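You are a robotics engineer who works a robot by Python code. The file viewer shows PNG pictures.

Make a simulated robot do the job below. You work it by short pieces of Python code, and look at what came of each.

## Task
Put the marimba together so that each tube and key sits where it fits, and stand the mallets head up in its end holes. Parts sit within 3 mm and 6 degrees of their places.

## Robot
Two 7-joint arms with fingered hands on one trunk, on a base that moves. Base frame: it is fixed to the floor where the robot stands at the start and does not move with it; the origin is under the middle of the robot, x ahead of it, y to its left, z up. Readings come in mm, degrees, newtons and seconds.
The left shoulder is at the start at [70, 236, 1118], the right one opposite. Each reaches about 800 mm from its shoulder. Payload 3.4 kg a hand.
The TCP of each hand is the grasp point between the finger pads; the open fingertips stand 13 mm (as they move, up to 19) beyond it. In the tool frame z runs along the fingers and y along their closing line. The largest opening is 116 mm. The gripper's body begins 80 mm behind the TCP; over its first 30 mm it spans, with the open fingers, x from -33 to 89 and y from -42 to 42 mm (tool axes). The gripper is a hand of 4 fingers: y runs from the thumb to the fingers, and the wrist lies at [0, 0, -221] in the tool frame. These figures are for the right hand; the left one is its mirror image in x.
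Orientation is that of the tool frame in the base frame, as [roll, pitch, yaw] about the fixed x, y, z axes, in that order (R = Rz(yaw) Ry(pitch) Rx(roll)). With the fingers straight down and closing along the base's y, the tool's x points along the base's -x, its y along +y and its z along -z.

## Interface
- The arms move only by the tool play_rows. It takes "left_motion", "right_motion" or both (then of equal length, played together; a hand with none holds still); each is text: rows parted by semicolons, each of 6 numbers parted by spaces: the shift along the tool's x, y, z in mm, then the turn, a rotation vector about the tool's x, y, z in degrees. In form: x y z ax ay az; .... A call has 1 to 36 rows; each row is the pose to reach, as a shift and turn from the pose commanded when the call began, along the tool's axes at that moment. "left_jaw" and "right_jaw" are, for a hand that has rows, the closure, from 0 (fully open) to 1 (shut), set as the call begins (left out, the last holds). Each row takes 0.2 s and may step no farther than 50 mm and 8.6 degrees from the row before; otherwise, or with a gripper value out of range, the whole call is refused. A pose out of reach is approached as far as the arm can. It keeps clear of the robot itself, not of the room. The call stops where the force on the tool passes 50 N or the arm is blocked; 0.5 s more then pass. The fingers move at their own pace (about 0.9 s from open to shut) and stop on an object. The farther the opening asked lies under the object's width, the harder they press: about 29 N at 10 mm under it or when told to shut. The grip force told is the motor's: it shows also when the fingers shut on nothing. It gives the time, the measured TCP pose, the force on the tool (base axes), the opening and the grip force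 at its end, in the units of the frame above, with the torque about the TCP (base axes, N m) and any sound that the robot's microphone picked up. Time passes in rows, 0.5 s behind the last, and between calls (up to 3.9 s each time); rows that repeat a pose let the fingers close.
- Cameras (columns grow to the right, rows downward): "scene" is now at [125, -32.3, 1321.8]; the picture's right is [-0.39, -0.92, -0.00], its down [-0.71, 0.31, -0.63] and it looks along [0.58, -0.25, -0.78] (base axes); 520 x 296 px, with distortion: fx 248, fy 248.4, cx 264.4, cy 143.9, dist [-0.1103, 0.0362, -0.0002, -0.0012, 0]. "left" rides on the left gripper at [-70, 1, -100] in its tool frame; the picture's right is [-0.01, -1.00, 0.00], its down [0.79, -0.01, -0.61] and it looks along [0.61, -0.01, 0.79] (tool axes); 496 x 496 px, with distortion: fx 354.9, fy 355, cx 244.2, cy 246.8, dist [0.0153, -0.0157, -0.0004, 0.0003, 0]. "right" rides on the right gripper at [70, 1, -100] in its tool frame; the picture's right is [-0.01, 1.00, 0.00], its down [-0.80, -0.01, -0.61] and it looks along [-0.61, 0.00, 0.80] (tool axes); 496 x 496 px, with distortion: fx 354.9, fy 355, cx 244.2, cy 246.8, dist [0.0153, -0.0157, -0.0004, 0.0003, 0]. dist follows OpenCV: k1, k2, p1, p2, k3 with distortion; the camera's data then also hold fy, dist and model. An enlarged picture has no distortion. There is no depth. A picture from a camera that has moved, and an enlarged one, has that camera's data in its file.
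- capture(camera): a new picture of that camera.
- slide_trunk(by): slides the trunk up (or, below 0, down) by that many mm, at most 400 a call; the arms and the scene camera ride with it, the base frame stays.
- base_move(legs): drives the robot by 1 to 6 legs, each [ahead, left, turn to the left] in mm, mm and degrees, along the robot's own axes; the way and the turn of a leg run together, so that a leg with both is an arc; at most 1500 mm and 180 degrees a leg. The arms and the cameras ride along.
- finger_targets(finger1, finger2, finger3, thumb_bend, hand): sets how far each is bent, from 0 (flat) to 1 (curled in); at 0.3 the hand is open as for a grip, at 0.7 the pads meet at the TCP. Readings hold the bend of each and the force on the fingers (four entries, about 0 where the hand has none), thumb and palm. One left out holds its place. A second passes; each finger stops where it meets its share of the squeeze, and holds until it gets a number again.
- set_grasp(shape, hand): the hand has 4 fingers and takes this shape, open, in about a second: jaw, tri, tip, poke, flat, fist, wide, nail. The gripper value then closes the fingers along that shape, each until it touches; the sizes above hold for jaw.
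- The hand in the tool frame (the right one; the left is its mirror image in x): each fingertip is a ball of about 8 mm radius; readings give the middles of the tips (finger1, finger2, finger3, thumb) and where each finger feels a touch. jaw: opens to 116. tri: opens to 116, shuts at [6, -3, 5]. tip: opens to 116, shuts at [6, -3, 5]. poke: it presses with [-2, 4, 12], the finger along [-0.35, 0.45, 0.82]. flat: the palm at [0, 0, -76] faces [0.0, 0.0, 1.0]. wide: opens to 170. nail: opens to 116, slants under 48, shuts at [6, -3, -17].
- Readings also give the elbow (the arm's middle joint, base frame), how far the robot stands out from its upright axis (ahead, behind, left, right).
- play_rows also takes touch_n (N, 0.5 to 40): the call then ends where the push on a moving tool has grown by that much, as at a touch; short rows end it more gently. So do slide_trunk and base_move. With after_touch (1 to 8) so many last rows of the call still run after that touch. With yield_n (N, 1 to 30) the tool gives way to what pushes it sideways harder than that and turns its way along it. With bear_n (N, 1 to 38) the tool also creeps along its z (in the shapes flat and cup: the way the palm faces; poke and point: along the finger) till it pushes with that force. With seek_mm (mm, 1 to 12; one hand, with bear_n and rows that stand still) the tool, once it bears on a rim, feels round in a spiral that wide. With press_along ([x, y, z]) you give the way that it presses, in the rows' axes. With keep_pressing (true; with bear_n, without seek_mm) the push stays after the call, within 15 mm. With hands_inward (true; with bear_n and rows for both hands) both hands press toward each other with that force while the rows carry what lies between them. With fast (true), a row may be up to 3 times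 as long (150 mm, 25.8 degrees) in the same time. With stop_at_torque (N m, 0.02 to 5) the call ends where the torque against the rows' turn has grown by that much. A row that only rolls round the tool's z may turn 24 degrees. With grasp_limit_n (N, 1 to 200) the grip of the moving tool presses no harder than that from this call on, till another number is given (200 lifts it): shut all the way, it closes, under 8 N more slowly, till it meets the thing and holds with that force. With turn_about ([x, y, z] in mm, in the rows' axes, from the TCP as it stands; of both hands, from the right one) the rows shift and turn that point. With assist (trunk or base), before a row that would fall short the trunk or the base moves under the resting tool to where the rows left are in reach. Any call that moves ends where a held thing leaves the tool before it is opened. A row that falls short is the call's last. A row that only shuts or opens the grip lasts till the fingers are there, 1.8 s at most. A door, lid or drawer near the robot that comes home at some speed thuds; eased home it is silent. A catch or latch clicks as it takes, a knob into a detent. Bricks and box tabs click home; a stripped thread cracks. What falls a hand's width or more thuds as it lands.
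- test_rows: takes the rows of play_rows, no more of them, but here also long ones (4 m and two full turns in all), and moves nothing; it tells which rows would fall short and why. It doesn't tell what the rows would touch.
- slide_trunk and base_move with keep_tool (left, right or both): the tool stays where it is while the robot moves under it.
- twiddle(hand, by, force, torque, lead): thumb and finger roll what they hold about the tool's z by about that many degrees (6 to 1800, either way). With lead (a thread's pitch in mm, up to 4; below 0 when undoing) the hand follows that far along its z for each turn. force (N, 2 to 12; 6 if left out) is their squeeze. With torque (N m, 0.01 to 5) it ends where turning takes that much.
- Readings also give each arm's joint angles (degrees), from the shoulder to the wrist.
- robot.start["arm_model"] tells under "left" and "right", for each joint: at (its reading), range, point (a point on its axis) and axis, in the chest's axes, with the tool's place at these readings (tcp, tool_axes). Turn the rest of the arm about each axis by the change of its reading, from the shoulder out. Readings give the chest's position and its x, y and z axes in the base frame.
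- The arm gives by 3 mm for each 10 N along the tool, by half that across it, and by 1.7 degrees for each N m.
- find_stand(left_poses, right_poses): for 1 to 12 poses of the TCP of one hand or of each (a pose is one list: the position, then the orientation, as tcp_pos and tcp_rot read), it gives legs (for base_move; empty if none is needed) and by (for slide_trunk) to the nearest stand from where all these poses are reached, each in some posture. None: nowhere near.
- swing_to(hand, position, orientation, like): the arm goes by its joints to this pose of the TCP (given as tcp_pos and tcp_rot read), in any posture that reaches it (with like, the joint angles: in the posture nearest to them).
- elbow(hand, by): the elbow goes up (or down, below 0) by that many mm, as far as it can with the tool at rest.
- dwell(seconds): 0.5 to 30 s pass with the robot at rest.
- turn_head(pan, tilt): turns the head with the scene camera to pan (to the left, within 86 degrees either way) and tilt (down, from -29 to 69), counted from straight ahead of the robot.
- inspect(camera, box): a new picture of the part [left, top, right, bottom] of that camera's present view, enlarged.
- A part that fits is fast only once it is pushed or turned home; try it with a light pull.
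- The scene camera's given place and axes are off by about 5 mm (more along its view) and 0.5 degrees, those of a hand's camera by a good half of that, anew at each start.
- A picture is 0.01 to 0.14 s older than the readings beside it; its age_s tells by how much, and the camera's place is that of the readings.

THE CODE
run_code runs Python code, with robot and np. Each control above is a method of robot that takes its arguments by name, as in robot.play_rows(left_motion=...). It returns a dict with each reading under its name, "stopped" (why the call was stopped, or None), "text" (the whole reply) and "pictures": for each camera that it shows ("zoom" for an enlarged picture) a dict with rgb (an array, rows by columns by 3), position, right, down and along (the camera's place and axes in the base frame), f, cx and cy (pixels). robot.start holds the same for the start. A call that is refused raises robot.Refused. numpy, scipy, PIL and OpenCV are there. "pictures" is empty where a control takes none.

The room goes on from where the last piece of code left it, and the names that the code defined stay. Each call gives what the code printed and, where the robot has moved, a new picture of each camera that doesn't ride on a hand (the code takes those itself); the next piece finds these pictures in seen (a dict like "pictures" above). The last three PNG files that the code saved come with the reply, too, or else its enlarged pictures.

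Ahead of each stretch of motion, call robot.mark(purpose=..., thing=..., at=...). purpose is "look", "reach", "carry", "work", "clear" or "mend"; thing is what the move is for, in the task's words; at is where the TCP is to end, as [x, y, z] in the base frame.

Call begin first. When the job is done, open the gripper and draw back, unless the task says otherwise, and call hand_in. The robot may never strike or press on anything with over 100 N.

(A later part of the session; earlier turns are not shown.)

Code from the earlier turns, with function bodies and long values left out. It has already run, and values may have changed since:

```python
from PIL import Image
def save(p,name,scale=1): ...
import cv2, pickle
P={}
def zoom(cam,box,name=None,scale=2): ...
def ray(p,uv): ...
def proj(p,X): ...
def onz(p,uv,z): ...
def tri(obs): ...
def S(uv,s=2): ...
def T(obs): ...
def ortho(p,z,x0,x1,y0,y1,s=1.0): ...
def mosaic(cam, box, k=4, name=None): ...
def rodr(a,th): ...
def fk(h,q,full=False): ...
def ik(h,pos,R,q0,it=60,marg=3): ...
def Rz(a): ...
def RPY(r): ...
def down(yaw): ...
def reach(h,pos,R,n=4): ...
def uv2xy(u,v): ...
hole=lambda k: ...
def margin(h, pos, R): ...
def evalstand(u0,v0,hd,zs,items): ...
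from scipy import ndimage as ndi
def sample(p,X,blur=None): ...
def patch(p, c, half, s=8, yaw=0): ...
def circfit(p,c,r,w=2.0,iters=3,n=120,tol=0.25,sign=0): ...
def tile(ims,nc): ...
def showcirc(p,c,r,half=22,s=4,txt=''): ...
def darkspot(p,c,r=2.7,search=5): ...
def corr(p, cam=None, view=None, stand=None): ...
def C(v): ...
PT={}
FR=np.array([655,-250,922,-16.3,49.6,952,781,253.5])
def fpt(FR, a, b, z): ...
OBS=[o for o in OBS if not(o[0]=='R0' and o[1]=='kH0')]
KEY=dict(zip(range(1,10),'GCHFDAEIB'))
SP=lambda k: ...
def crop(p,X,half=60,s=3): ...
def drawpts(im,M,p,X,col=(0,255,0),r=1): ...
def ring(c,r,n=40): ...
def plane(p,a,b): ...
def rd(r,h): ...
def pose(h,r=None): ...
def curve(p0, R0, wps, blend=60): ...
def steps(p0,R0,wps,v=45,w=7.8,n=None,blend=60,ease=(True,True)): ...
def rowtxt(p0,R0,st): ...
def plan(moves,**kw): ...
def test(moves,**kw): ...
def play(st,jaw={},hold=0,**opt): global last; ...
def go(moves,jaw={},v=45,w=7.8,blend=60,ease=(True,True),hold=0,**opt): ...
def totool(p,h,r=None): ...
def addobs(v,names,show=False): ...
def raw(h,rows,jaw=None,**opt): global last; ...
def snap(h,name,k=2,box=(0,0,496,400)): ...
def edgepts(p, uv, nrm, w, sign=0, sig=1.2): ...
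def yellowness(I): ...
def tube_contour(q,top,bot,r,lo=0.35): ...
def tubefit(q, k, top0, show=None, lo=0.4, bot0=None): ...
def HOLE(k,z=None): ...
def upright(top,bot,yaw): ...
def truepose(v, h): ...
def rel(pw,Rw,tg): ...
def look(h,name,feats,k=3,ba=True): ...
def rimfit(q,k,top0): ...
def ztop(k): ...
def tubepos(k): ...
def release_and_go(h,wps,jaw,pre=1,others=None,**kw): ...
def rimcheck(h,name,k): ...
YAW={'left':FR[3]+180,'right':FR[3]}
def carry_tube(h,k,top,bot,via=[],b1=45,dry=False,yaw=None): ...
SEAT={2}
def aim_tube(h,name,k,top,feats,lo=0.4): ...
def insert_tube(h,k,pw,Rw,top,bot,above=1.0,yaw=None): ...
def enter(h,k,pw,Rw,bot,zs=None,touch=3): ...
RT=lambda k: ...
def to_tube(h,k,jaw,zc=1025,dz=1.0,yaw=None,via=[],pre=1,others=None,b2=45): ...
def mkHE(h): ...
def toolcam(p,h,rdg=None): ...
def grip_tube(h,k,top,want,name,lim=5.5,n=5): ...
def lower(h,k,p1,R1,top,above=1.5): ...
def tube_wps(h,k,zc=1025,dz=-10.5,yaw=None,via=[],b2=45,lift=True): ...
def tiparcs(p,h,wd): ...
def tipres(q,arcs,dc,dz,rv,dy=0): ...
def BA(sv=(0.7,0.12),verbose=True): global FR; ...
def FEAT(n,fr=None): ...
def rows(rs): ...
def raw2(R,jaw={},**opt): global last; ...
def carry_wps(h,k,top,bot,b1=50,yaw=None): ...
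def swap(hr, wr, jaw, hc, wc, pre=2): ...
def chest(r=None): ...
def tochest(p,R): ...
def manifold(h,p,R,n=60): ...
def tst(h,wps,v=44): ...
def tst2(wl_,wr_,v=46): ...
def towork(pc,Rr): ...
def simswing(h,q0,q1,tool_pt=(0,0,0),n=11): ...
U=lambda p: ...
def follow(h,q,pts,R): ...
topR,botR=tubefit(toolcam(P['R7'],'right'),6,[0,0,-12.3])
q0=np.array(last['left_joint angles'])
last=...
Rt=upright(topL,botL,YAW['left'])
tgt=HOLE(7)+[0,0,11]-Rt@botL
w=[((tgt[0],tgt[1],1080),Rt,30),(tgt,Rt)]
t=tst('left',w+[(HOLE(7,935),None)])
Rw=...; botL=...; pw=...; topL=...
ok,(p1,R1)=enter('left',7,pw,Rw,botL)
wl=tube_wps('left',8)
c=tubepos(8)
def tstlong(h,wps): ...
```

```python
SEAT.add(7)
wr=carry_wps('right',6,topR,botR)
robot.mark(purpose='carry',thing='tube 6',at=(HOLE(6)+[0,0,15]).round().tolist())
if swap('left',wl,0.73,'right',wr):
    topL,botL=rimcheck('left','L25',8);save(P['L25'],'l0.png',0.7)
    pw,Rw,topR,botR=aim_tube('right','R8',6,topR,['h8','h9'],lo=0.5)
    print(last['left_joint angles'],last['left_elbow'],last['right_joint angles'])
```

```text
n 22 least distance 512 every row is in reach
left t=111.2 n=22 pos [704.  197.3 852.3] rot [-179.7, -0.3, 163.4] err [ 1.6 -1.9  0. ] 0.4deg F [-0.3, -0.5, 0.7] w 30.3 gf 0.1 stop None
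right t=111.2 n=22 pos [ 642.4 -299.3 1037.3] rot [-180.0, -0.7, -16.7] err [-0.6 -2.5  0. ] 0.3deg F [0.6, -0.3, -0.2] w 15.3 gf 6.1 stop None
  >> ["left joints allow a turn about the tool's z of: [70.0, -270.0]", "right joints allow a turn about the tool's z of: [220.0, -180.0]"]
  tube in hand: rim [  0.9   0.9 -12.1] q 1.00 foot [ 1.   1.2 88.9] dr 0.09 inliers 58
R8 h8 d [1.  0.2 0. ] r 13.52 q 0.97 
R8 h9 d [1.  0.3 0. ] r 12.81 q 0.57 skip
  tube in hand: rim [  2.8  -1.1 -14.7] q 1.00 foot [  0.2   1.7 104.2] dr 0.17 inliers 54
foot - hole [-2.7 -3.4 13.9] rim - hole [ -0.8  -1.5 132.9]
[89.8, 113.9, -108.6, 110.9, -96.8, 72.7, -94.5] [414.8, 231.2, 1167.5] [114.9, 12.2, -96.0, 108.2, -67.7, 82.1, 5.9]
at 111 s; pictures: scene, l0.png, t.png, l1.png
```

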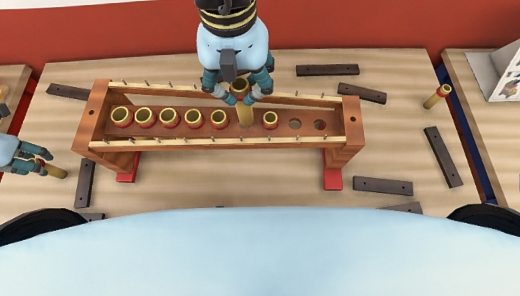

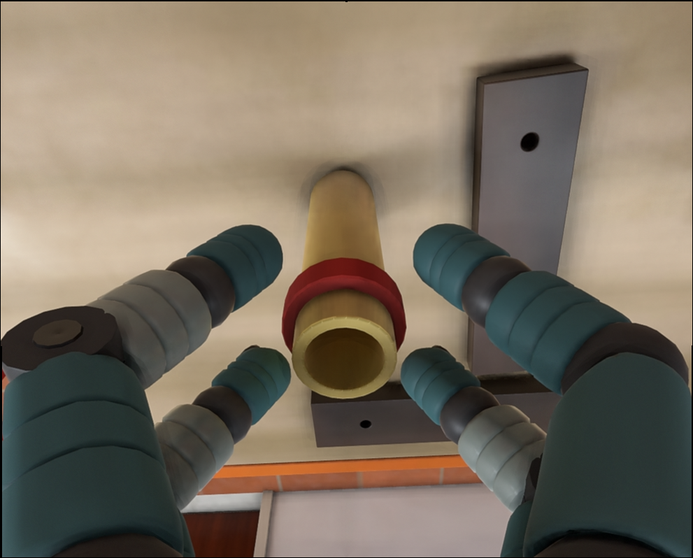

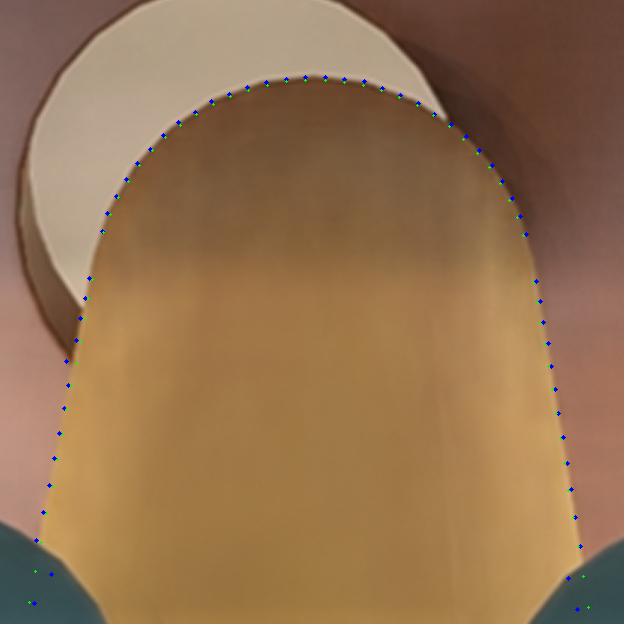

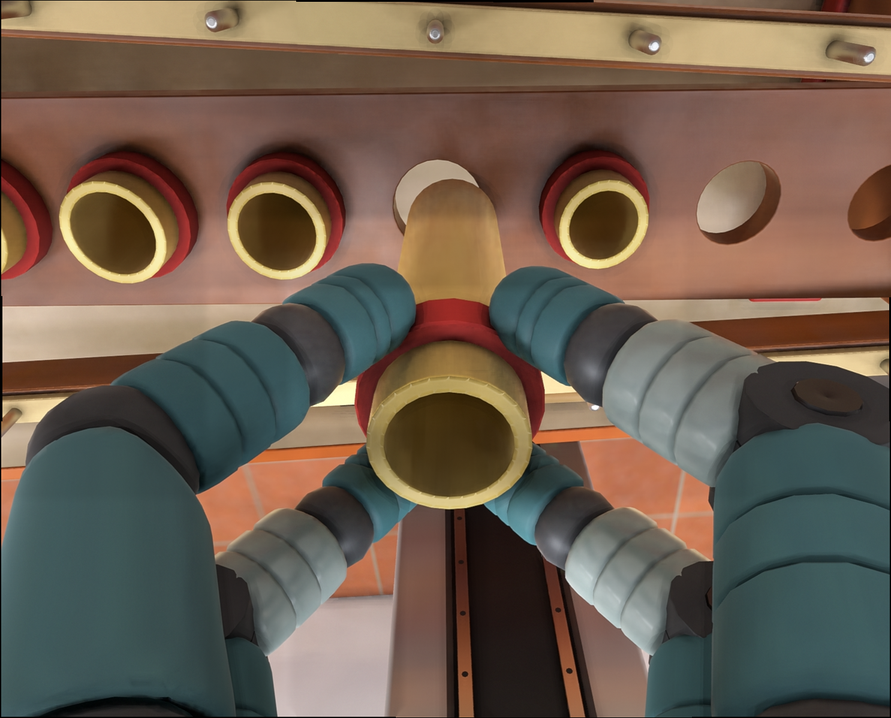

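```python
FR=np.r_[FR[:8],55.0,2.75,967.5];FR0=FR.copy()   # half spacing of pair 5, its step, tip height
def FEAT(n,fr=None):
    fr=FR if fr is None else fr
    if n[0]=='h': return fpt(fr,0,(5-int(n[1]))*fr[4],fr[2])
    if n[0]=='e': return fpt(fr,0,fr[7]*(1 if n=='eL' else -1),fr[5])
    k=int(n[1]);return fpt(fr,(1 if n[0]=='p' else -1)*(fr[8]+fr[9]*(5-k)),(5-k)*fr[4],fr[10]-8)  # p far, q near; middle of the pin
def pinhull(p,X,H=17.0,r=2.0,n=48):
    pts=np.vstack([ring(X+[0,0,8-H],r,36),ring(X+[0,0,8-2.6],r,36),ring(X+[0,0,8-0.9],r*0.8,36),ring(X+[0,0,8],r*0.45,36)])
    uv=proj(p,pts);hl=cv2.convexHull(uv.astype(np.float32))[:,0].astype(float);hl=np.vstack([hl,hl[:1]])
    cs=np.r_[0,np.cumsum(np.linalg.norm(np.diff(hl,axis=0),axis=1))];s=np.linspace(0,cs[-1],n*4,endpoint=False)
    Q=np.stack([np.interp(s,cs,hl[:,0]),np.interp(s,cs,hl[:,1])],1);t=np.roll(Q,-1,0)-np.roll(Q,1,0);t/=np.linalg.norm(t,axis=1)[:,None]
    return Q[::4],np.stack([t[:,1],-t[:,0]],1)[::4]
def pinfit(p,X,mm=2.5,**kw):
    Q,N=pinhull(p,X,**kw);sc=p['f']/((X-p['position'])@p['along']);w=int(mm*sc)+2
    H,W=p['rgb'].shape[:2];x0,y0=(Q.min(0)-w-6).astype(int);x1,y1=(Q.max(0)+w+7).astype(int)
    if (X-p['position'])@p['along']<20 or Q[:,0].min()<4 or Q[:,1].min()<4 or Q[:,0].max()>W-5 or Q[:,1].max()>H-5: return None
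    x0=max(x0,0);y0=max(y0,0);I=p['rgb'][y0:y1,x0:x1].astype(np.float32)
    gx=np.stack([ndi.gaussian_filter(I[...,c],0.9,order=(0,1)) for c in range(3)],-1);gy=np.stack([ndi.gaussian_filter(I[...,c],0.9,order=(1,0)) for c in range(3)],-1)
    def score(D,full=False):
        R=Q[None]+D[:,None]-[x0,y0];co=[R[...,1],R[...,0]]
        g=np.sqrt(sum((ndi.map_coordinates(gx[...,c],co,order=1)*N[:,0]+ndi.map_coordinates(gy[...,c],co,order=1)*N[:,1])**2 for c in range(3)))
        return g if full else np.sqrt(g).mean(1)
    a=np.arange(-w,w+1.);D=np.stack(np.meshgrid(a,a),-1).reshape(-1,2);d=D[score(D).argmax()]
    a=np.arange(-1,1.01,0.125);D=d+np.stack(np.meshgrid(a,a),-1).reshape(-1,2);s=score(D);d=D[s.argmax()]
    g=score(d[None],True)[0]
    return d,s.max(),(g>4).mean(),sc
def addpins(v,names=None,mm=2.5,show=None,thr=0.8):
    p=C(v);got=[];ims=[]
    for n in names or [a+str(k) for a in 'pq' for k in range(1,10)]:
        X=FEAT(n);f=pinfit(p,X,mm)
        if f is None: continue
        d,s,cov,sc=f;ok=cov>=thr and s>3.0
        if show is not None and cov>0.6:
            im,M=crop(p,X,int(10*sc),max(1,int(9/sc)))
            for e in pinhull(p,X)[0]+d: cv2.circle(im,tuple(int(round(x)) for x in M@np.r_[e,1]),0,(0,255,0) if ok else (255,0,0),-1)
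            im=cv2.resize(im,(170,170));cv2.putText(im,f'{v} {n} {s:.1f} {cov:.2f}',(1,11),0,.38,(255,255,255));show.append(im)
        if ok: got.append((n,d/sc,proj(p,X)+d))
    if len(got)>2:
        med=np.median([g[1] for g in got],0);got=[g for g in got if np.linalg.norm(g[1]-med)<1.2]
    OBS[:]=[o for o in OBS if not(o[0]==v and o[1] in [g[0] for g in got])]
    for n,d,uv in got: OBS.append((v,n,uv,1.5))
    print(v,' '.join(f'{n}{d}' for n,d,uv in got))
sh=[]
for v in ('R8','L23','R4','L19','L15','L1','S1'): addpins(v,show=sh)
Image.fromarray(tile(sh[:54],9)).save('t.png')
BA(verbose=2)
```

```text
R8 p5[-1.2 -0.4] p6[-0.4 -0.2] p7[ 0.3 -0.2] p8[ 0.3 -0.3]
L23 p6[ 0. -0.] p7[0.1 0.3] p8[0. 0.] p9[0.3 0.2]
R4 p4[-0.5 -0.2] p5[ 0.  -0.1] p6[ 0.2 -0.1] p7[ 0.3 -0.1] q2[-0.5  0.1]
L19 p3[0.2 0.4] p4[0.1 0.6] p5[0.2 0.3] p6[0.3 0.2] q7[0.2 0.1]
L15 p3[0.1 0. ] p4[ 0.  -0.2] p5[ 0.4 -0. ] q6[0.1 0.2]
L1 p3[-0.2  0. ] p4[-0.1 -0.1] p5[ 0.  -0.2] p6[ 0.1 -0.3] p7[ 0.  -0.1] p8[ 0.1 -0.2] p9[ 0.1 -0.1] q4[0.  0.1] q5[-0.   0.1] q6[-0.   0.1] q7[0.1 0. ] q8[0.  0.2] q9[0. 0.]
S1 p1[-0.2 -0.3] p2[-0.1 -0.3] p3[-0.  -0.2] p4[-0.1 -0.3] p5[-0.  -0.4] p6[ 0.  -0.3] p7[ 0.1 -0.3] p8[ 0.1 -0.4] p9[ 0.2 -0.5] q1[-0.4 -0.2] q2[-0.2 -0.2] q3[-0.2 -0.2] q4[ 0.  -0.1] q5[ 0.  -0.1] q6[ 0.  -0.1] q7[-0.   0.1] q8[ 0.1 -0. ] q9[ 0.1 -0.2]
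cams {'scene': array([-0.23, -0.53, -1.78,  0.15, -0.2 ,  0.6 ]), 'left': array([-1.33, -0.8 , -6.86,  0.02,  0.11, -0.02]), 'right': array([-3.73,  0.59,  0.74, -0.19,  0.2 ,  0.06])}
frame [ 659.86 -249.01  920.68  -16.56   50.04  948.82  772.45  258.25   55.04    2.74  968.  ]
stand {0: array([ 0.5 , -0.21, -0.02]), 1: array([0., 0., 0.])}
L1 rms mrad 0.15 max 0.39 [ 0.33  0.27  0.21 -0.09 -0.09 -0.02]
L10 rms mrad 0.1 max 0.15 [-0.17 -1.09  0.31 -0.04 -0.03  0.05]
L11 rms mrad 0.07 max 0.13 [-0.05  0.08  0.05  0.01  0.05  0.05]
L13 rms mrad 0.05 max 0.07 [ 0.32  0.98 -0.39  0.06 -0.07 -0.11]
L15 rms mrad 0.37 max 0.55 [-0.31  0.13 -0.18 -0.    0.03 -0.07]
L19 rms mrad 0.37 max 0.86 [ 0.44 -1.    0.02 -0.05  0.1  -0.04]
L2 rms mrad 0.07 max 0.15 [-0.15  0.54 -0.13  0.01 -0.03  0.03]
L23 rms mrad 0.41 max 1.07 [ 0.54  0.05 -0.69  0.03 -0.01  0.05]
L3 rms mrad 0.05 max 0.08 [-0.57 -0.42  0.2   0.05 -0.   -0.01]
L4 rms mrad 0.02 max 0.03 [-0.16 -0.02  0.17  0.01  0.04  0.01]
L5 rms mrad 0.26 max 0.56 [ 0.68  0.26  0.38 -0.01 -0.01 -0.02]
L6 rms mrad 0.15 max 0.24 [-0.19 -0.39  0.09 -0.    0.02  0.09]
R0 rms mrad 0.05 max 0.15 [ 0.19 -0.09 -0.37  0.02  0.01 -0.02]
R1 rms mrad 0.09 max 0.21 [-0.31  0.35  1.86 -0.01 -0.05  0.01]
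R2 rms mrad 0.05 max 0.07 [-0.43  0.36  0.46 -0.03 -0.    0.07]
R4 rms mrad 0.28 max 0.91 [ 0.43 -0.16 -0.75  0.08 -0.03 -0.  ]
R8 rms mrad 0.51 max 1.04 [-0.6  -0.07 -0.72 -0.11  0.08 -0.02]
S0 rms mrad 0.12 max 0.51 [-0.16  0.08 -0.12  0.02  0.   -0.  ]
S1 rms mrad 0.09 max 0.29 [ 0.16  0.   -0.01  0.   -0.   -0.01]
S2 rms mrad 0.05 max 0.08 [ 0.   -0.04  0.08  0.01 -0.01 -0.01]
S3 rms mrad 0.01 max 0.01 [ 0.04 -0.01  0.02 -0.   -0.01 -0.  ]
at 111 s; pictures: t.png
```

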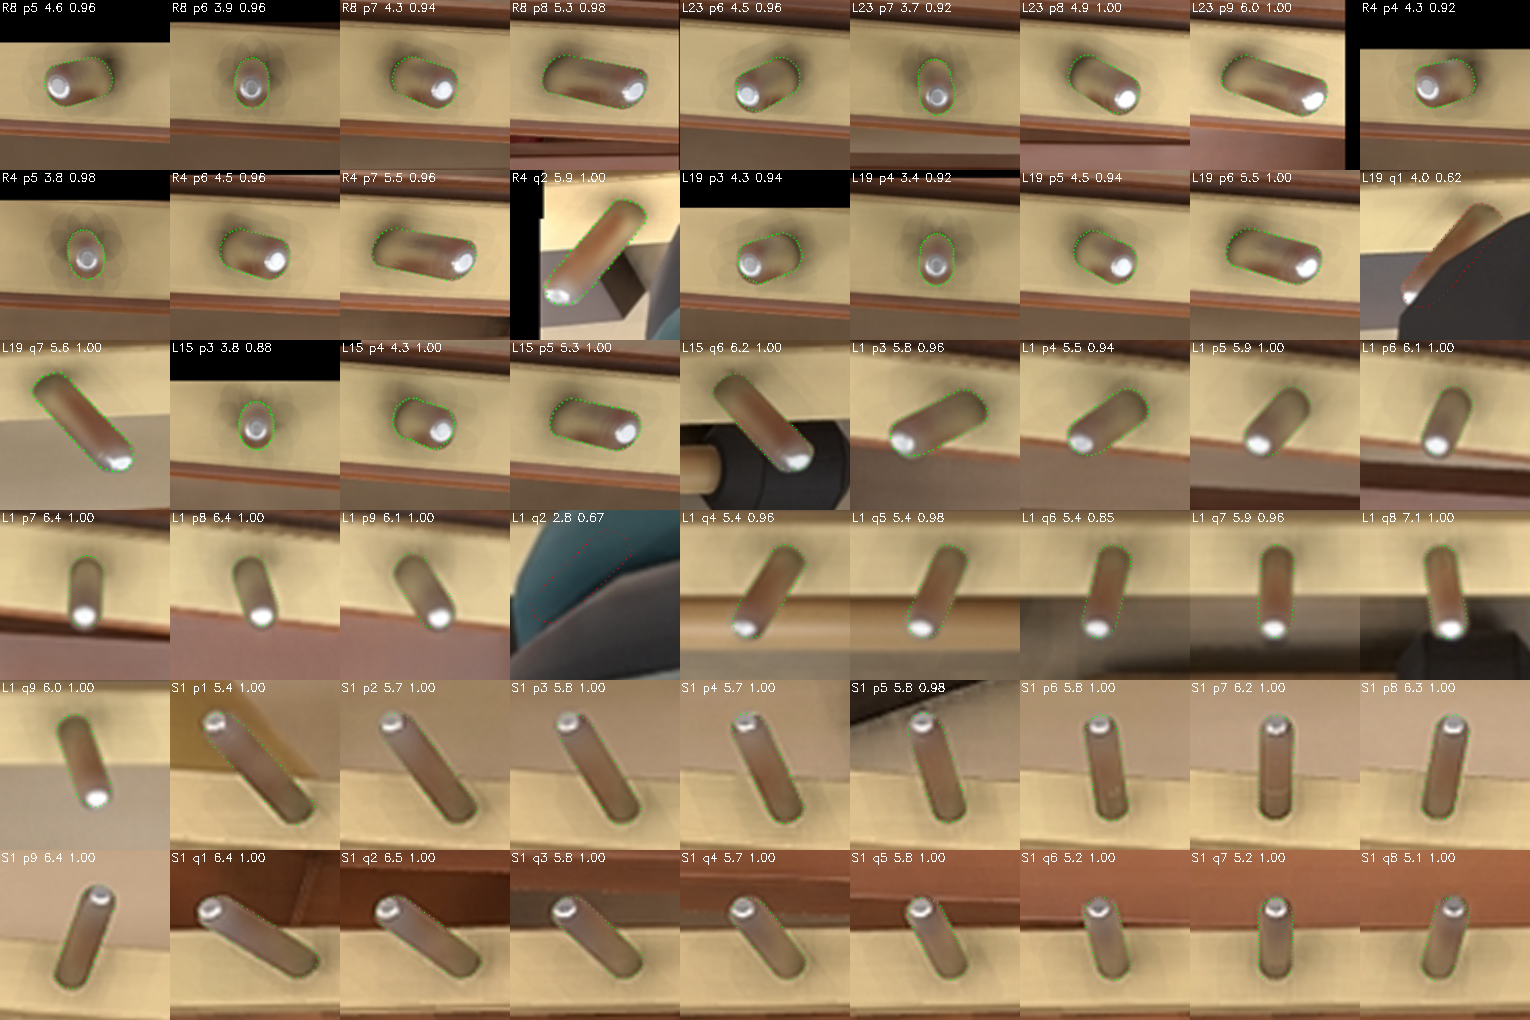

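```python
def look(h,name,feats,k=3):
    snap(h,name,k)
    if feats: addobs(name,feats)
    addpins(name,mm=3);BA(verbose=False)
    return truepose(name,h)
pw,Rw,q=truepose('R8','right');topR,botR=tubefit(q,6,topR,lo=0.5);print(pw+Rw@botR-HOLE(6))
ok,(p1,R1)=enter('right',6,pw,Rw,botR);print(ok)
def lower_and_close(h,k,p1,R1,top,above,h2,d2):
    end=HOLE(k)+[0,0,22+above]-R1@top;rs=rel(p1,R1,steps(p1,R1,[(end,R1)],v=22))
    return raw2({h:rs,h2:[d2]*len(rs)},{h2:1},grasp_limit_n=6)
if ok:
    lower_and_close('right',6,p1,R1,topR,7.5,'left',topL-np.array([0,-0.2,-12.5]))
    snap('left','L26',2);topL,botL=tubefit(toolcam(P['L26'],'left'),8,[0,0,-12.3],lo=0.55);save(P['L26'],'l0.png',0.7)
save(snap('right','R9',2),'l1.png',0.7)
```

```text
tube in hand: rim [  2.8  -1.  -14.4] q 1.00 foot [  0.1   1.9 104.6] dr 0.17 inliers 54
[-3.2 -3.8 12.6]
right t=113.2 pos [644.5, -294.6, 1014.3] rot [-180.0, -0.7, -16.7] F [-0.4, -0.5, 0.0] w 15.3 gf 5.7 ff [6.9, 4.8, 7.1, 0.0, 5.0, 0.0] stop None
True
right t=114.9 pos [642.8, -297.0, 938.4] rot [-179.5, -0.6, -16.7] F [2.2, -0.5, 0.8] w 15.2 gf 6.1 ff [7.9, 4.3, 6.6, 0.0, 5.6, 0.0] stop None 
   tips [[19.3, 14.7, 3.9], [-19.2, 11.6, 3.8], [-18.9, -13.0, 4.2], [18.6, -15.0, 4.7]] [[14.1, 11.1, 3.0], [-11.9, 8.6, 2.2], [-14.3, -9.5, 4.0], [14.6, -12.6, 4.3]]
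left t=114.9 pos [704.0, 198.1, 852.0] rot [-179.7, -0.3, 163.4] F [0.2, -0.4, 0.0] w 7.0 gf 6.1 ff [6.5, 7.5, 6.3, 0.1, 4.6, 0.1] stop None 
   tips [[-18.5, 10.9, 4.0], [19.5, 13.2, 4.4], [18.9, -11.3, 3.0], [-18.6, -8.5, 3.5]] [[-13.1, 9.3, 3.6], [13.7, 10.7, 3.9], [13.9, -7.8, 4.7], [-13.7, -6.0, 4.6]]
  tube in hand: rim [  1.5   1.3 -12.7] q 0.99 foot [-0.7  0.9 88.3] dr 0.21 inliers 50
at 115 s; pictures: scene, l0.png, l1.png
```

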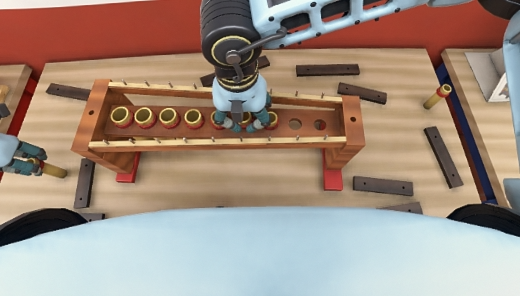

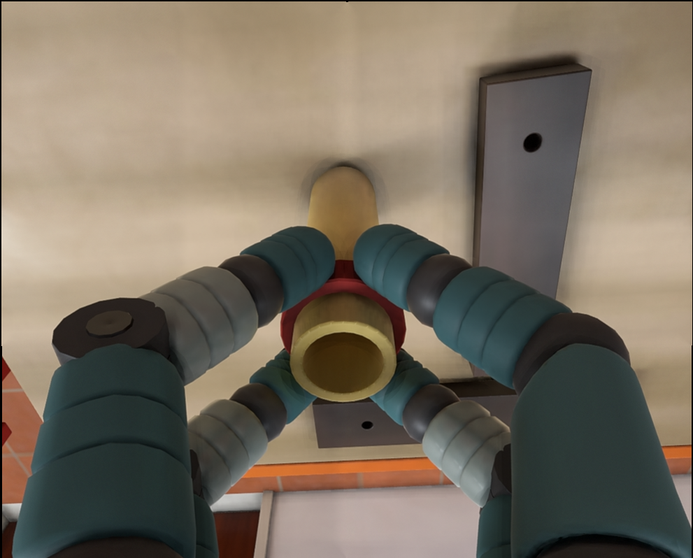

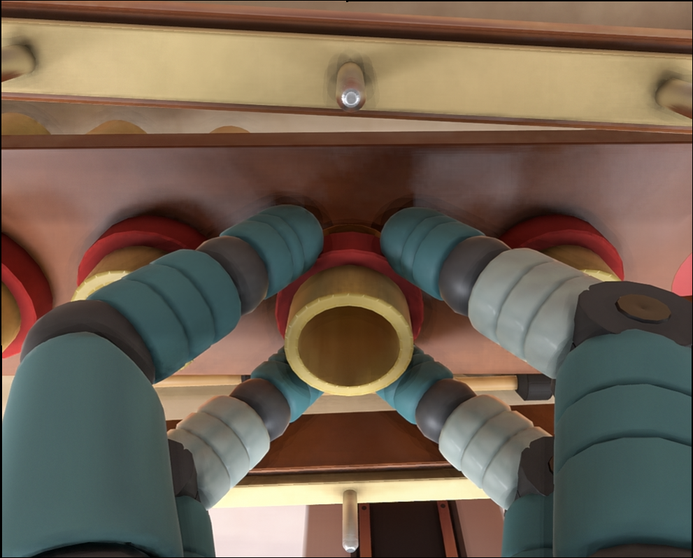

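```python
SEAT.add(6)
wr=tube_wps('right',9,yaw=310)
w0=carry_wps('left',8,topL,botL);p0,R0=pose('left')
wl=[((p0[0],p0[1],905),R0,30),((800,120,985),R0,50),((775,60,1076),R0,30)]+w0[1:]
pp,_=curve(p0,R0,wl)
Rf=Rz(FR[3]);loc=(pp-np.r_[FR[:2],0])@Rf
m=(loc[:,1]<276+13+10);print('least foot z over the frame',(pp[m&(loc[:,1]>-100)][:,2]-88.3).min())
print(tst2(wl+[(HOLE(8,935),None)],wr))
robot.mark(purpose='carry',thing='tube 8',at=(HOLE(8)+[0,0,15]).round().tolist())
if swap('right',wr,0.735,'left',wl):
    print(last['left_joint angles'],last['right_joint angles'])
    topR,botR=rimcheck('right','R10',9);save(P['R10'],'l0.png',0.7)
    pw,Rw,topL,botL=aim_tube('left','L27',8,topL,['h9','eR'],lo=0.6)
```

```text
least foot z over the frame 986.1492904527031
('every row is in reach', 24)
n 22 least distance 467 every row is in reach
right t=120.7 n=22 pos [ 650.5 -825.5  843. ] rot [179.9, 0.1, -49.9] err [ 2.3  1.  -0.5] 0.2deg F [-0.5, -0.3, 0.0] w 32.0 gf 0.0 stop None
left t=120.7 n=22 pos [ 617.  -394.7 1017.2] rot [179.7, -0.7, 163.5] err [-0.9 -0.2 -3.7] 0.3deg F [-0.1, -0.5, -0.7] w 7.7 gf 6.0 stop None
  >> ["left joints allow a turn about the tool's z of: [170.0, -210.0]", "right joints allow a turn about the tool's z of: [220.0, -120.0]"]
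[103.1, 8.2, -90.5, 105.1, -76.6, 88.0, 4.1] [94.7, 70.9, -117.2, 82.0, -85.1, 67.7, -44.5]
  tube in hand: rim [  0.7   2.4 -12.5] q 1.00 foot [-0.3  2.4 79.5] dr 0.10 inliers 54
L27 h9 d [0.6 1.3 0. ] r 12.85 q 1.00 
L27 eR d [0.7 1.8 0. ] r 5.71 q 1.00 
L27 p7[-0.2  0. ] p9[-1.2  0.3]
  tube in hand: rim [ -0.3   0.6 -14.2] q 1.00 foot [-0.3  0.4 86.8] dr 0.19 inliers 47
foot - hole [-2.  -1.1 10.1] rim - hole [ -0.7  -1.5 111.1]
at 121 s; pictures: scene, l0.png, t.png, l1.png
```

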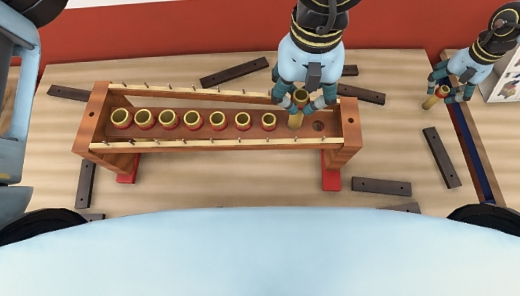

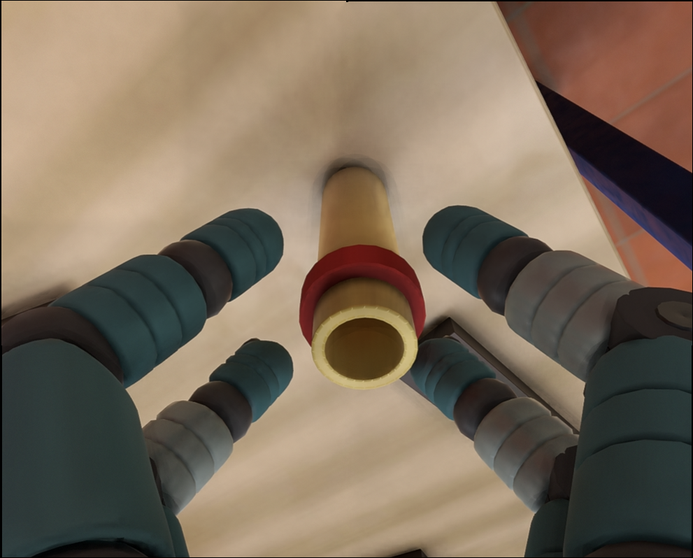

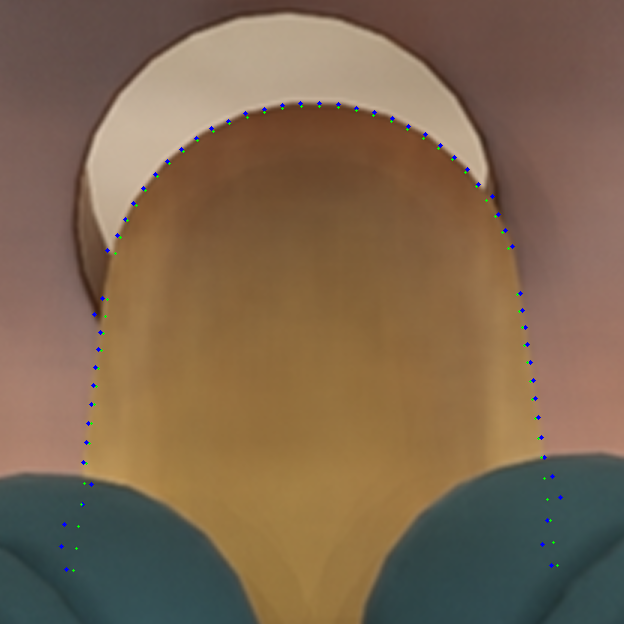

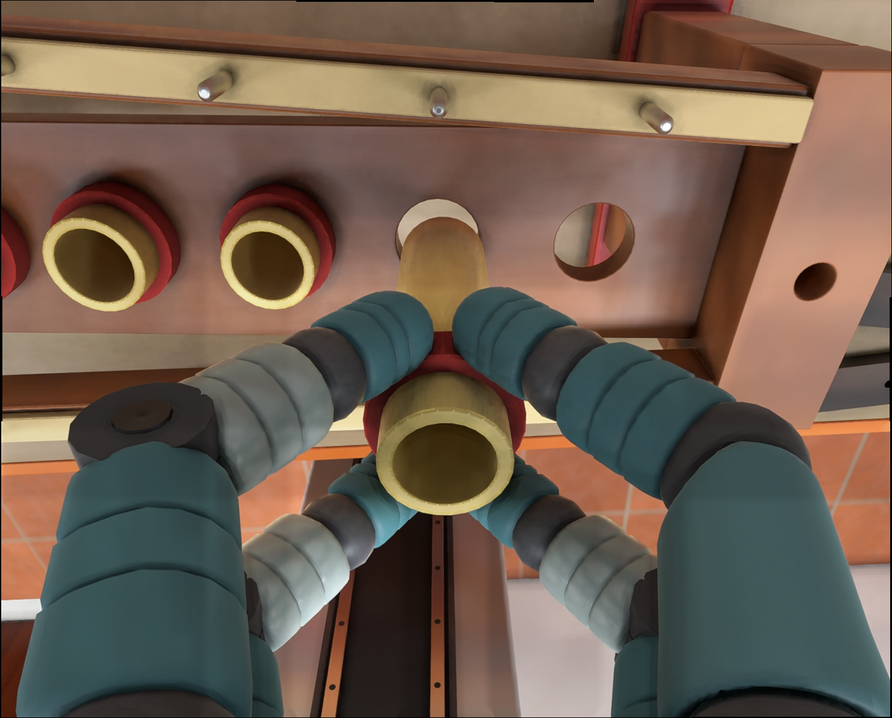

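```python
ok,(p1,R1)=enter('left',8,pw,Rw,botL);print(ok)
if ok:
    lower_and_close('left',8,p1,R1,topL,7.5,'right',topR-np.array([1.2,-0.2,-13.0]))
    snap('right','R11',2);topR,botR=tubefit(toolcam(P['R11'],'right'),9,[1,0,-13],lo=0.65);save(P['R11'],'l0.png',0.7)
save(snap('left','L28',2),'l1.png',0.7)
```

```text
left t=122.4 pos [618.3, -393.7, 998.0] rot [179.7, -0.7, 163.5] F [-0.4, 0.3, -0.4] w 8.2 gf 6.0 ff [6.5, 6.5, 6.6, 0.1, 6.8, 0.0] stop None
True
left t=124.0 pos [615.0, -392.1, 936.8] rot [179.7, -0.6, 163.5] F [2.0, -1.5, 0.5] w 8.3 gf 5.5 ff [7.4, 5.9, 5.9, 0.0, 7.7, 0.0] stop None 
   tips [[-19.4, 11.6, 2.3], [19.1, 10.4, 3.9], [19.0, -9.7, 3.7], [-18.9, -8.5, 3.5]] [[-14.1, 7.8, 2.8], [13.5, 7.6, 3.9], [13.4, -7.8, 3.8], [-14.9, -4.6, 2.8]]
right t=124.0 pos [648.1, -826.8, 841.3] rot [179.9, 0.1, -49.9] F [-0.3, -1.3, 1.0] w 9.0 gf 5.9 ff [4.5, 4.3, 4.4, 0.1, 4.3, 0.0] stop None 
   tips [[19.3, 7.9, 2.9], [-19.2, 7.7, 3.1], [-19.7, -10.5, 3.4], [18.4, -11.0, 2.3]] [[13.5, 4.8, 2.6], [-14.0, 4.7, 3.5], [-14.0, -7.5, 2.8], [14.4, -7.8, 3.2]]
  tube in hand: rim [  1.2  -2.  -14.6] q 1.00 foot [ 0.9  0.2 77.3] dr 0.23 inliers 50
at 124 s; pictures: scene, l0.png, l1.png
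```

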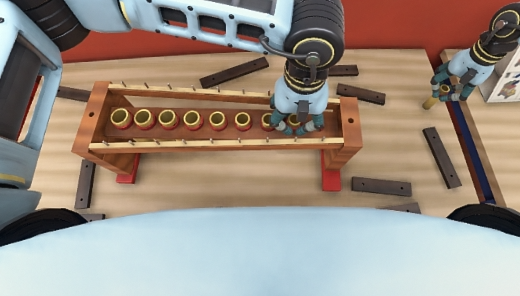

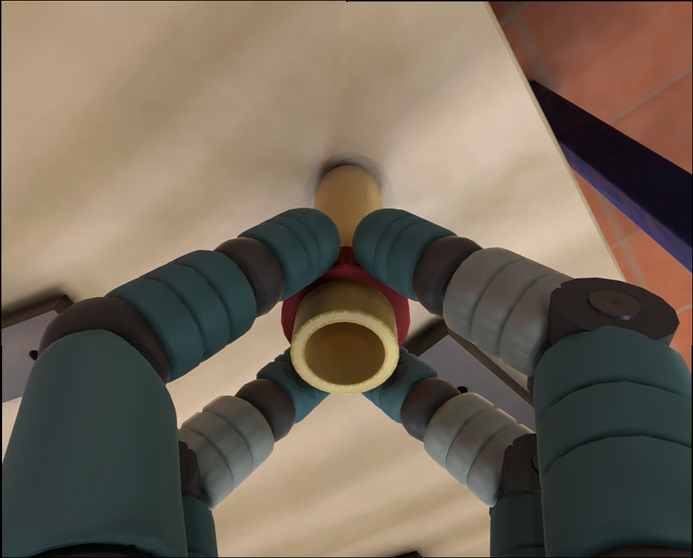

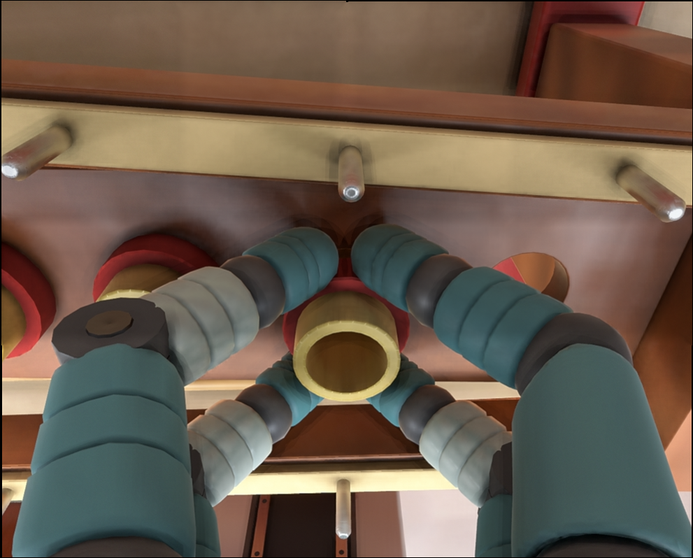

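```python
SEAT.add(8)
def keypose(k):
    a,b=PT['k'+KEY[k]+'0'],PT['k'+KEY[k]+'1'];return (a+b)/2,np.degrees(np.arctan2(*(a-b)[1::-1]))%180
for k in range(1,10): print(k,KEY[k],*keypose(k),round(SP(k),1),round(2*(FR[8]+FR[9]*(5-k)),1),'u %.0f'%U(keypose(k)[0]))
c,a=keypose(1);p0,R0=pose('left');Rk=down(a)
wl=[((p0[0],p0[1],1020),R0,35),((c[0]-10,c[1],1020),Rk,70),(c+[0,0,45],Rk)]
wr=carry_wps('right',9,topR,botR)
print(tst2(wl+[(c+[0,0,2],Rk)],wr+[(HOLE(9,937),None)]))
for uv in [(160,0),(60,330),(25,455)]:
    X=onz(C('R6'),uv,761.5);print('back edge',X,U(X))
```

```text
1 G [ 898.4 -312.4  772.4] 98.5663506113841 132.1 132.0 u 944
2 C [954.9 169.6 772.4] 63.87370704993032 126.8 126.5 u 897
3 H [ 834.3 -581.6  772.4] 77.83359437506353 121.1 121.0 u 938
4 F [ 401.7 -574.4  772.4] 82.54906304191304 115.7 115.6 u 514
5 D [ 496.9 -790.4  772.4] 176.57335742724655 110.1 110.1 u 653
6 A [574.4 168.8 772.4] 77.67332017212874 104.6 104.6 u 526
7 E [ 467.6 -595.   772.5] 68.46241527554143 99.0 99.1 u 583
8 I [ 732.2 -650.3  772.4] 60.57903284173821 93.6 93.6 u 853
9 B [665.4 135.1 772.5] 171.24487202869952 88.1 88.1 u 622
('every row is in reach', 24)
back edge [ 863.2 -864.7  761.5] 1026.4193984945946
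back edge [ 886.8 -765.4  761.5] 1028.4716563487284
back edge [ 899.  -710.3  761.5] 1028.7478931199362
at 124 s; pictures: scene
```

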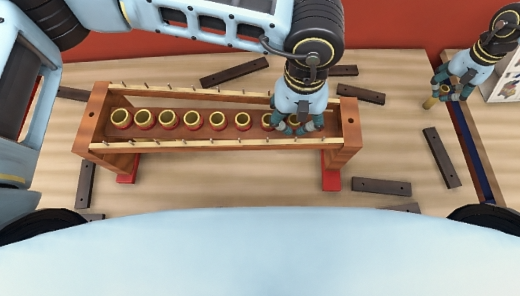

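```python
robot.mark(purpose='carry',thing='tube 9',at=(HOLE(9)+[0,0,15]).round().tolist())
if swap('left',wl,0.71,'right',wr):
    print(last['left_joint angles'],last['left_elbow'],last['right_joint angles'])
    save(snap('left','L29',2),'l0.png',0.8)
    pw,Rw,topR,botR=aim_tube('right','R12',9,topR,['eR'],lo=0.7)
```

```text
n 19 least distance 356 every row is in reach
left t=129.2 n=19 pos [ 899.1 -313.8  818.2] rot [-179.9, -0.3, 98.2] err [ 0.7 -1.4  0.8] 0.5deg F [0.1, 0.1, 0.2] w 34.9 gf 0.0 stop None
right t=129.2 n=19 pos [ 601.2 -443.8 1010.8] rot [-179.7, -0.1, -16.7] err [ 0.1 -1.5  0.8] 0.1deg F [1.0, 0.2, -1.1] w 7.1 gf 5.5 stop None
  >> ["left joints allow a turn about the tool's z of: [50.0, -290.0]", "right joints allow a turn about the tool's z of: [200.0, -170.0]"]
[79.0, 8.6, -98.8, 46.6, -90.9, 75.2, -118.9] [699.1, -100.4, 1120.4] [117.5, 44.2, -104.5, 132.1, -72.3, 80.9, -3.4]
R12 eR d [-0.1  1.5  0. ] r 5.75 q 1.00 
R12 p8[-1.5  0.7] p9[-1.3  0.9]
  tube in hand: rim [  2.3  -2.2 -15.5] q 1.00 foot [ 0.4 -0.2 76.5] dr 0.17 inliers 44
foot - hole [-2.7 -2.  12.2] rim - hole [ -0.6  -0.7 104.2]
at 129 s; pictures: scene, l0.png, t.png, l1.png
```

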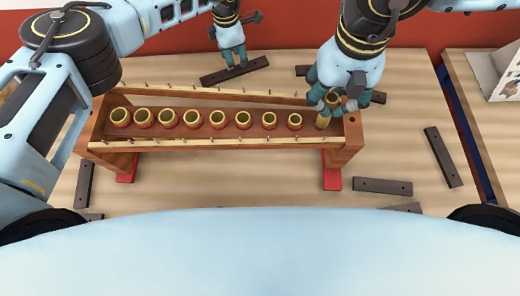

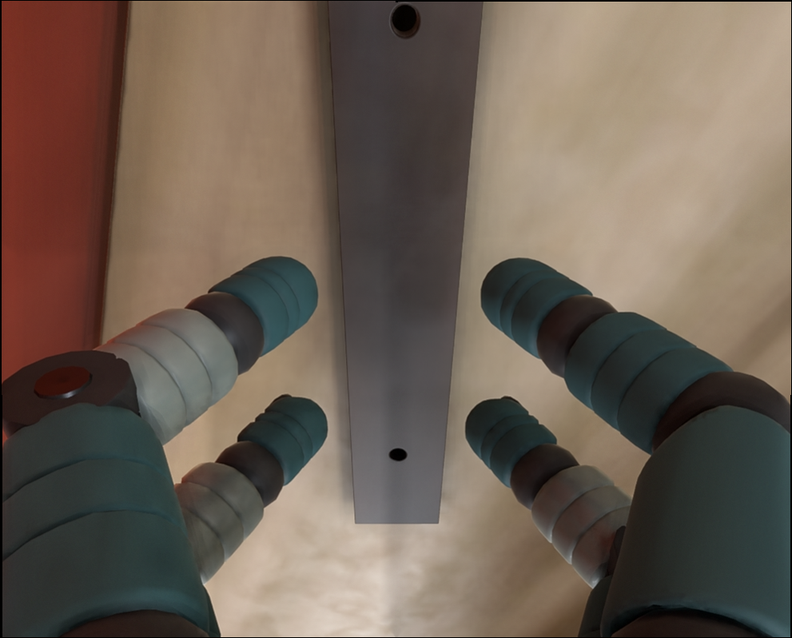

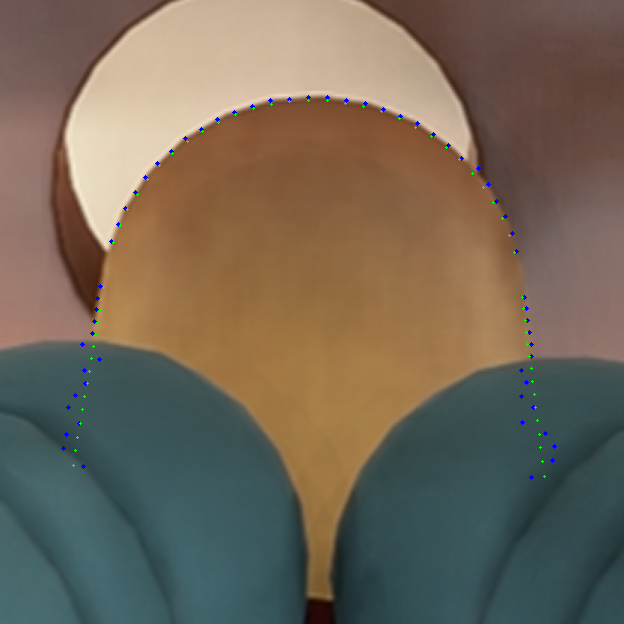

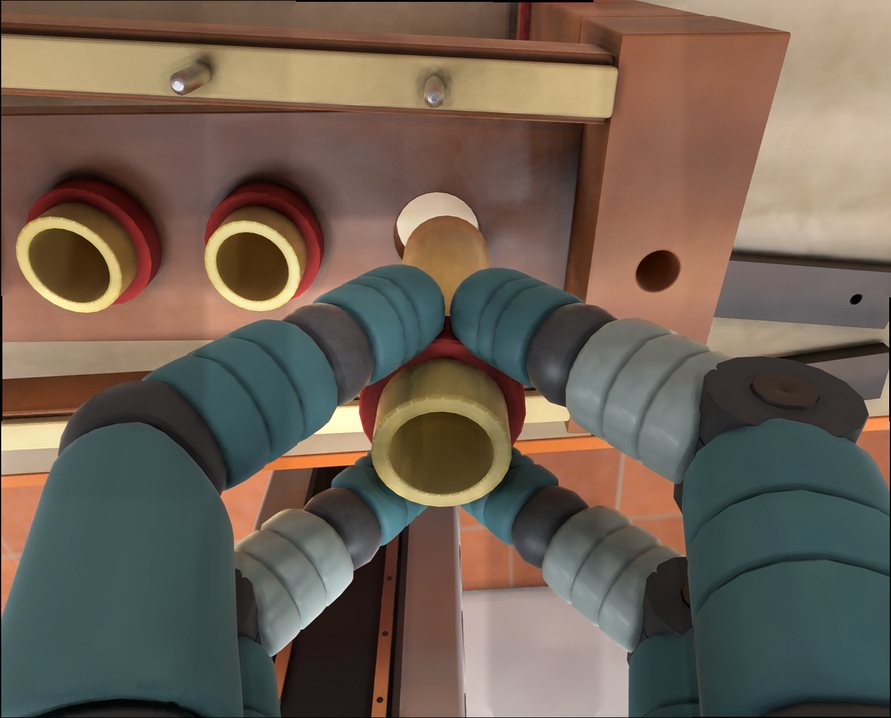

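```python
ok,(p1,R1)=enter('right',9,pw,Rw,botR);print(ok)
if ok: lower('right',9,p1,R1,topR,7.0)
save(snap('right','R13',2),'l1.png',0.7)
def keyfit(q,k,c0,yaw0=0,show='t.png',h='left'):
    # both holes of the key's top in the tool frame: (camera side, other side)
    sp=2*(FR[8]+FR[9]*(5-k));d=Rz(yaw0)@[np.sign(q['position'][0]),0,0];H=[np.array(c0,float)+d*sp/2,np.array(c0,float)-d*sp/2]
    for it in range(3):
        f=[darkspot(q,X,3.05,5 if it==0 else 1.5) for X in H]
        H=[x[0] for x in f];s=sp/np.linalg.norm(H[0]-H[1]);H=[q['position']+(X-q['position'])*s for X in H]
    c=(H[0]+H[1])/2;dd=(H[0]-H[1])*np.sign(q['position'][0]);yaw=np.degrees(np.arctan2(dd[1],dd[0]))
    print('  key in hand: middle',c,'turn %.2f'%yaw,'r %.2f %.2f q %.2f %.2f'%(f[0][1],f[1][1],f[0][2],f[1][2]))
    if show: Image.fromarray(tile([showcirc(q,X,x[1],half=8,s=14) for X,x in zip(H,f)],2)).save(show)
    return c,yaw,H
def keyhover(h,name,k):
    snap(h,name,2);pw,Rw,q=truepose(name,h);c,a=keypose(k)
    d=Rw.T@Rz(a)@[1,0,0];d=d*np.sign(d[0])
    return keyfit(q,k,Rw.T@(c-pw),np.degrees(np.arctan2(d[1],d[0])))
cK,yK,HK=keyhover('left','L29',1)
```

```text
right t=131.0 pos [602.0, -440.2, 987.4] rot [-179.8, -0.1, -16.6] F [0.3, -0.3, 0.3] w 7.1 gf 6.1 ff [5.5, 6.0, 5.8, 0.0, 6.2, 0.0] stop None
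True
right t=132.4 pos [599.4, -441.7, 935.2] rot [-179.7, -0.1, -16.6] F [-0.3, -0.3, 0.3] w 7.0 gf 5.9 ff [5.7, 5.8, 6.3, 0.1, 6.4, 0.0] stop None
  key in hand: middle [ 2.  -1.5 46.3] turn -0.33 r 3.26 3.18 q 0.98 1.00
at 132 s; pictures: scene, l1.png, t.png
```

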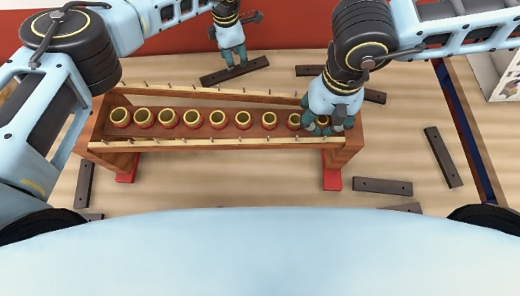

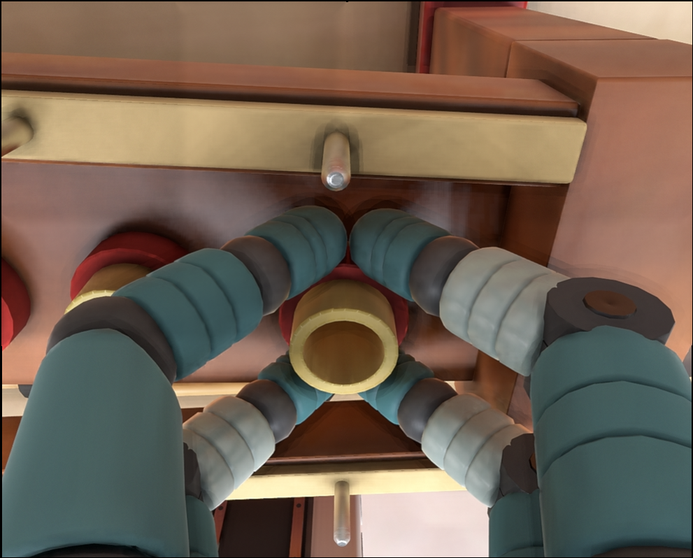

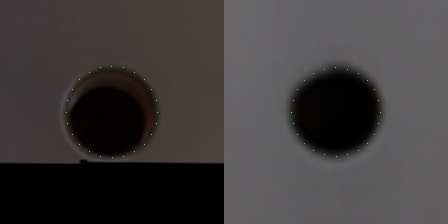

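```python
SEAT.add(9)
def key_wps(h,k,yaw,zc=1020,hov=45,lift=True,b2=70,via=[]):
    c,a=keypose(k);p0,R0=pose(h);assert abs((yaw-a+90)%180-90)<25
    Rk=down(yaw+((a-yaw+90)%180-90))
    return ([((p0[0],p0[1],zc),R0,35)] if lift else [])+via+[((c[0],c[1],zc),Rk,b2),(c+[0,0,hov],Rk)]
wr=key_wps('right',3,258)
sr=[pose('right')]*2+steps(*pose('right'),wr,v=44)
dL=np.array([cK[0],cK[1],cK[2]-6.0,0,0,yK]);f=np.r_[np.zeros(len(sr)-4),0.25,0.6,0.88,1]
RR={'left':[dL*x for x in f],'right':rel(*pose('right'),sr)}
print(robot.test_rows(left_motion=rows(RR['left']),right_motion=rows(RR['right']))['text'].split('\n')[0])
robot.mark(purpose='reach',thing='key 1 and key 3',at=keypose(1)[0].round().tolist())
raw2(RR,{'left':0.58,'right':0.82})
raw('left',[[0,0,z] for z in (2.5,5,7.5)],touch_n=2.5)
snap('left','L30',2);cK,yK,HK=keyfit(toolcam(P['L30'],'left'),1,[0,0,1.5]);save(P['L30'],'l0.png',0.8)
cR,yR,HR=keyhover('right','R14',3);save(P['R14'],'l1.png',0.8)
```

```text
every row is in reach
left t=138.1 pos [898.0, -312.4, 776.8] rot [-179.7, -0.2, 98.7] F [-0.3, -0.2, 0.5] w 48.0 gf 0.1 ff [0.0, 0.0, 0.1, 0.0, 0.1, 0.0] stop None 
   tips [[-19.2, 32.3, 5.8], [18.0, 31.9, 3.6], [19.5, -31.8, 4.4], [-19.0, -32.2, 4.4]] None
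right t=138.1 pos [837.1, -580.9, 816.3] rot [-179.9, 0.1, -102.0] F [0.7, 0.0, -0.2] w 20.2 gf 0.0 ff [0.1, 0.1, 0.0, 0.1, 0.1, 0.0] stop None 
   tips [[19.1, 18.9, 5.4], [-18.5, 18.7, 4.6], [-19.1, -18.9, 4.9], [18.4, -18.6, 4.5]] None
left t=139.3 pos [897.7, -312.1, 774.3] rot [-179.7, -0.3, 98.7] F [-1.1, 0.0, 1.7] w 49.0 gf 0.1 ff [0.2, 0.0, 0.0, 0.0, 0.2, 0.0] stop stopped in row 3 (left hand): the force on the tool changed by as much as was asked; the commanded pose now lies on the row's line, as far along as the tool got
  >> ["stopped in row 3 (left hand): the force on the tool changed by as much as was asked; the commanded pose now lies on the row's line, as far along as the tool got"]
  key in hand: middle [-0.3 -0.1  0.9] turn 0.13 r 3.26 3.26 q 0.97 0.92
  key in hand: middle [ 3.3  2.7 43.4] turn -0.28 r 2.90 3.12 q 0.35 1.00
at 139 s; pictures: scene, l0.png, t.png, l1.png
```

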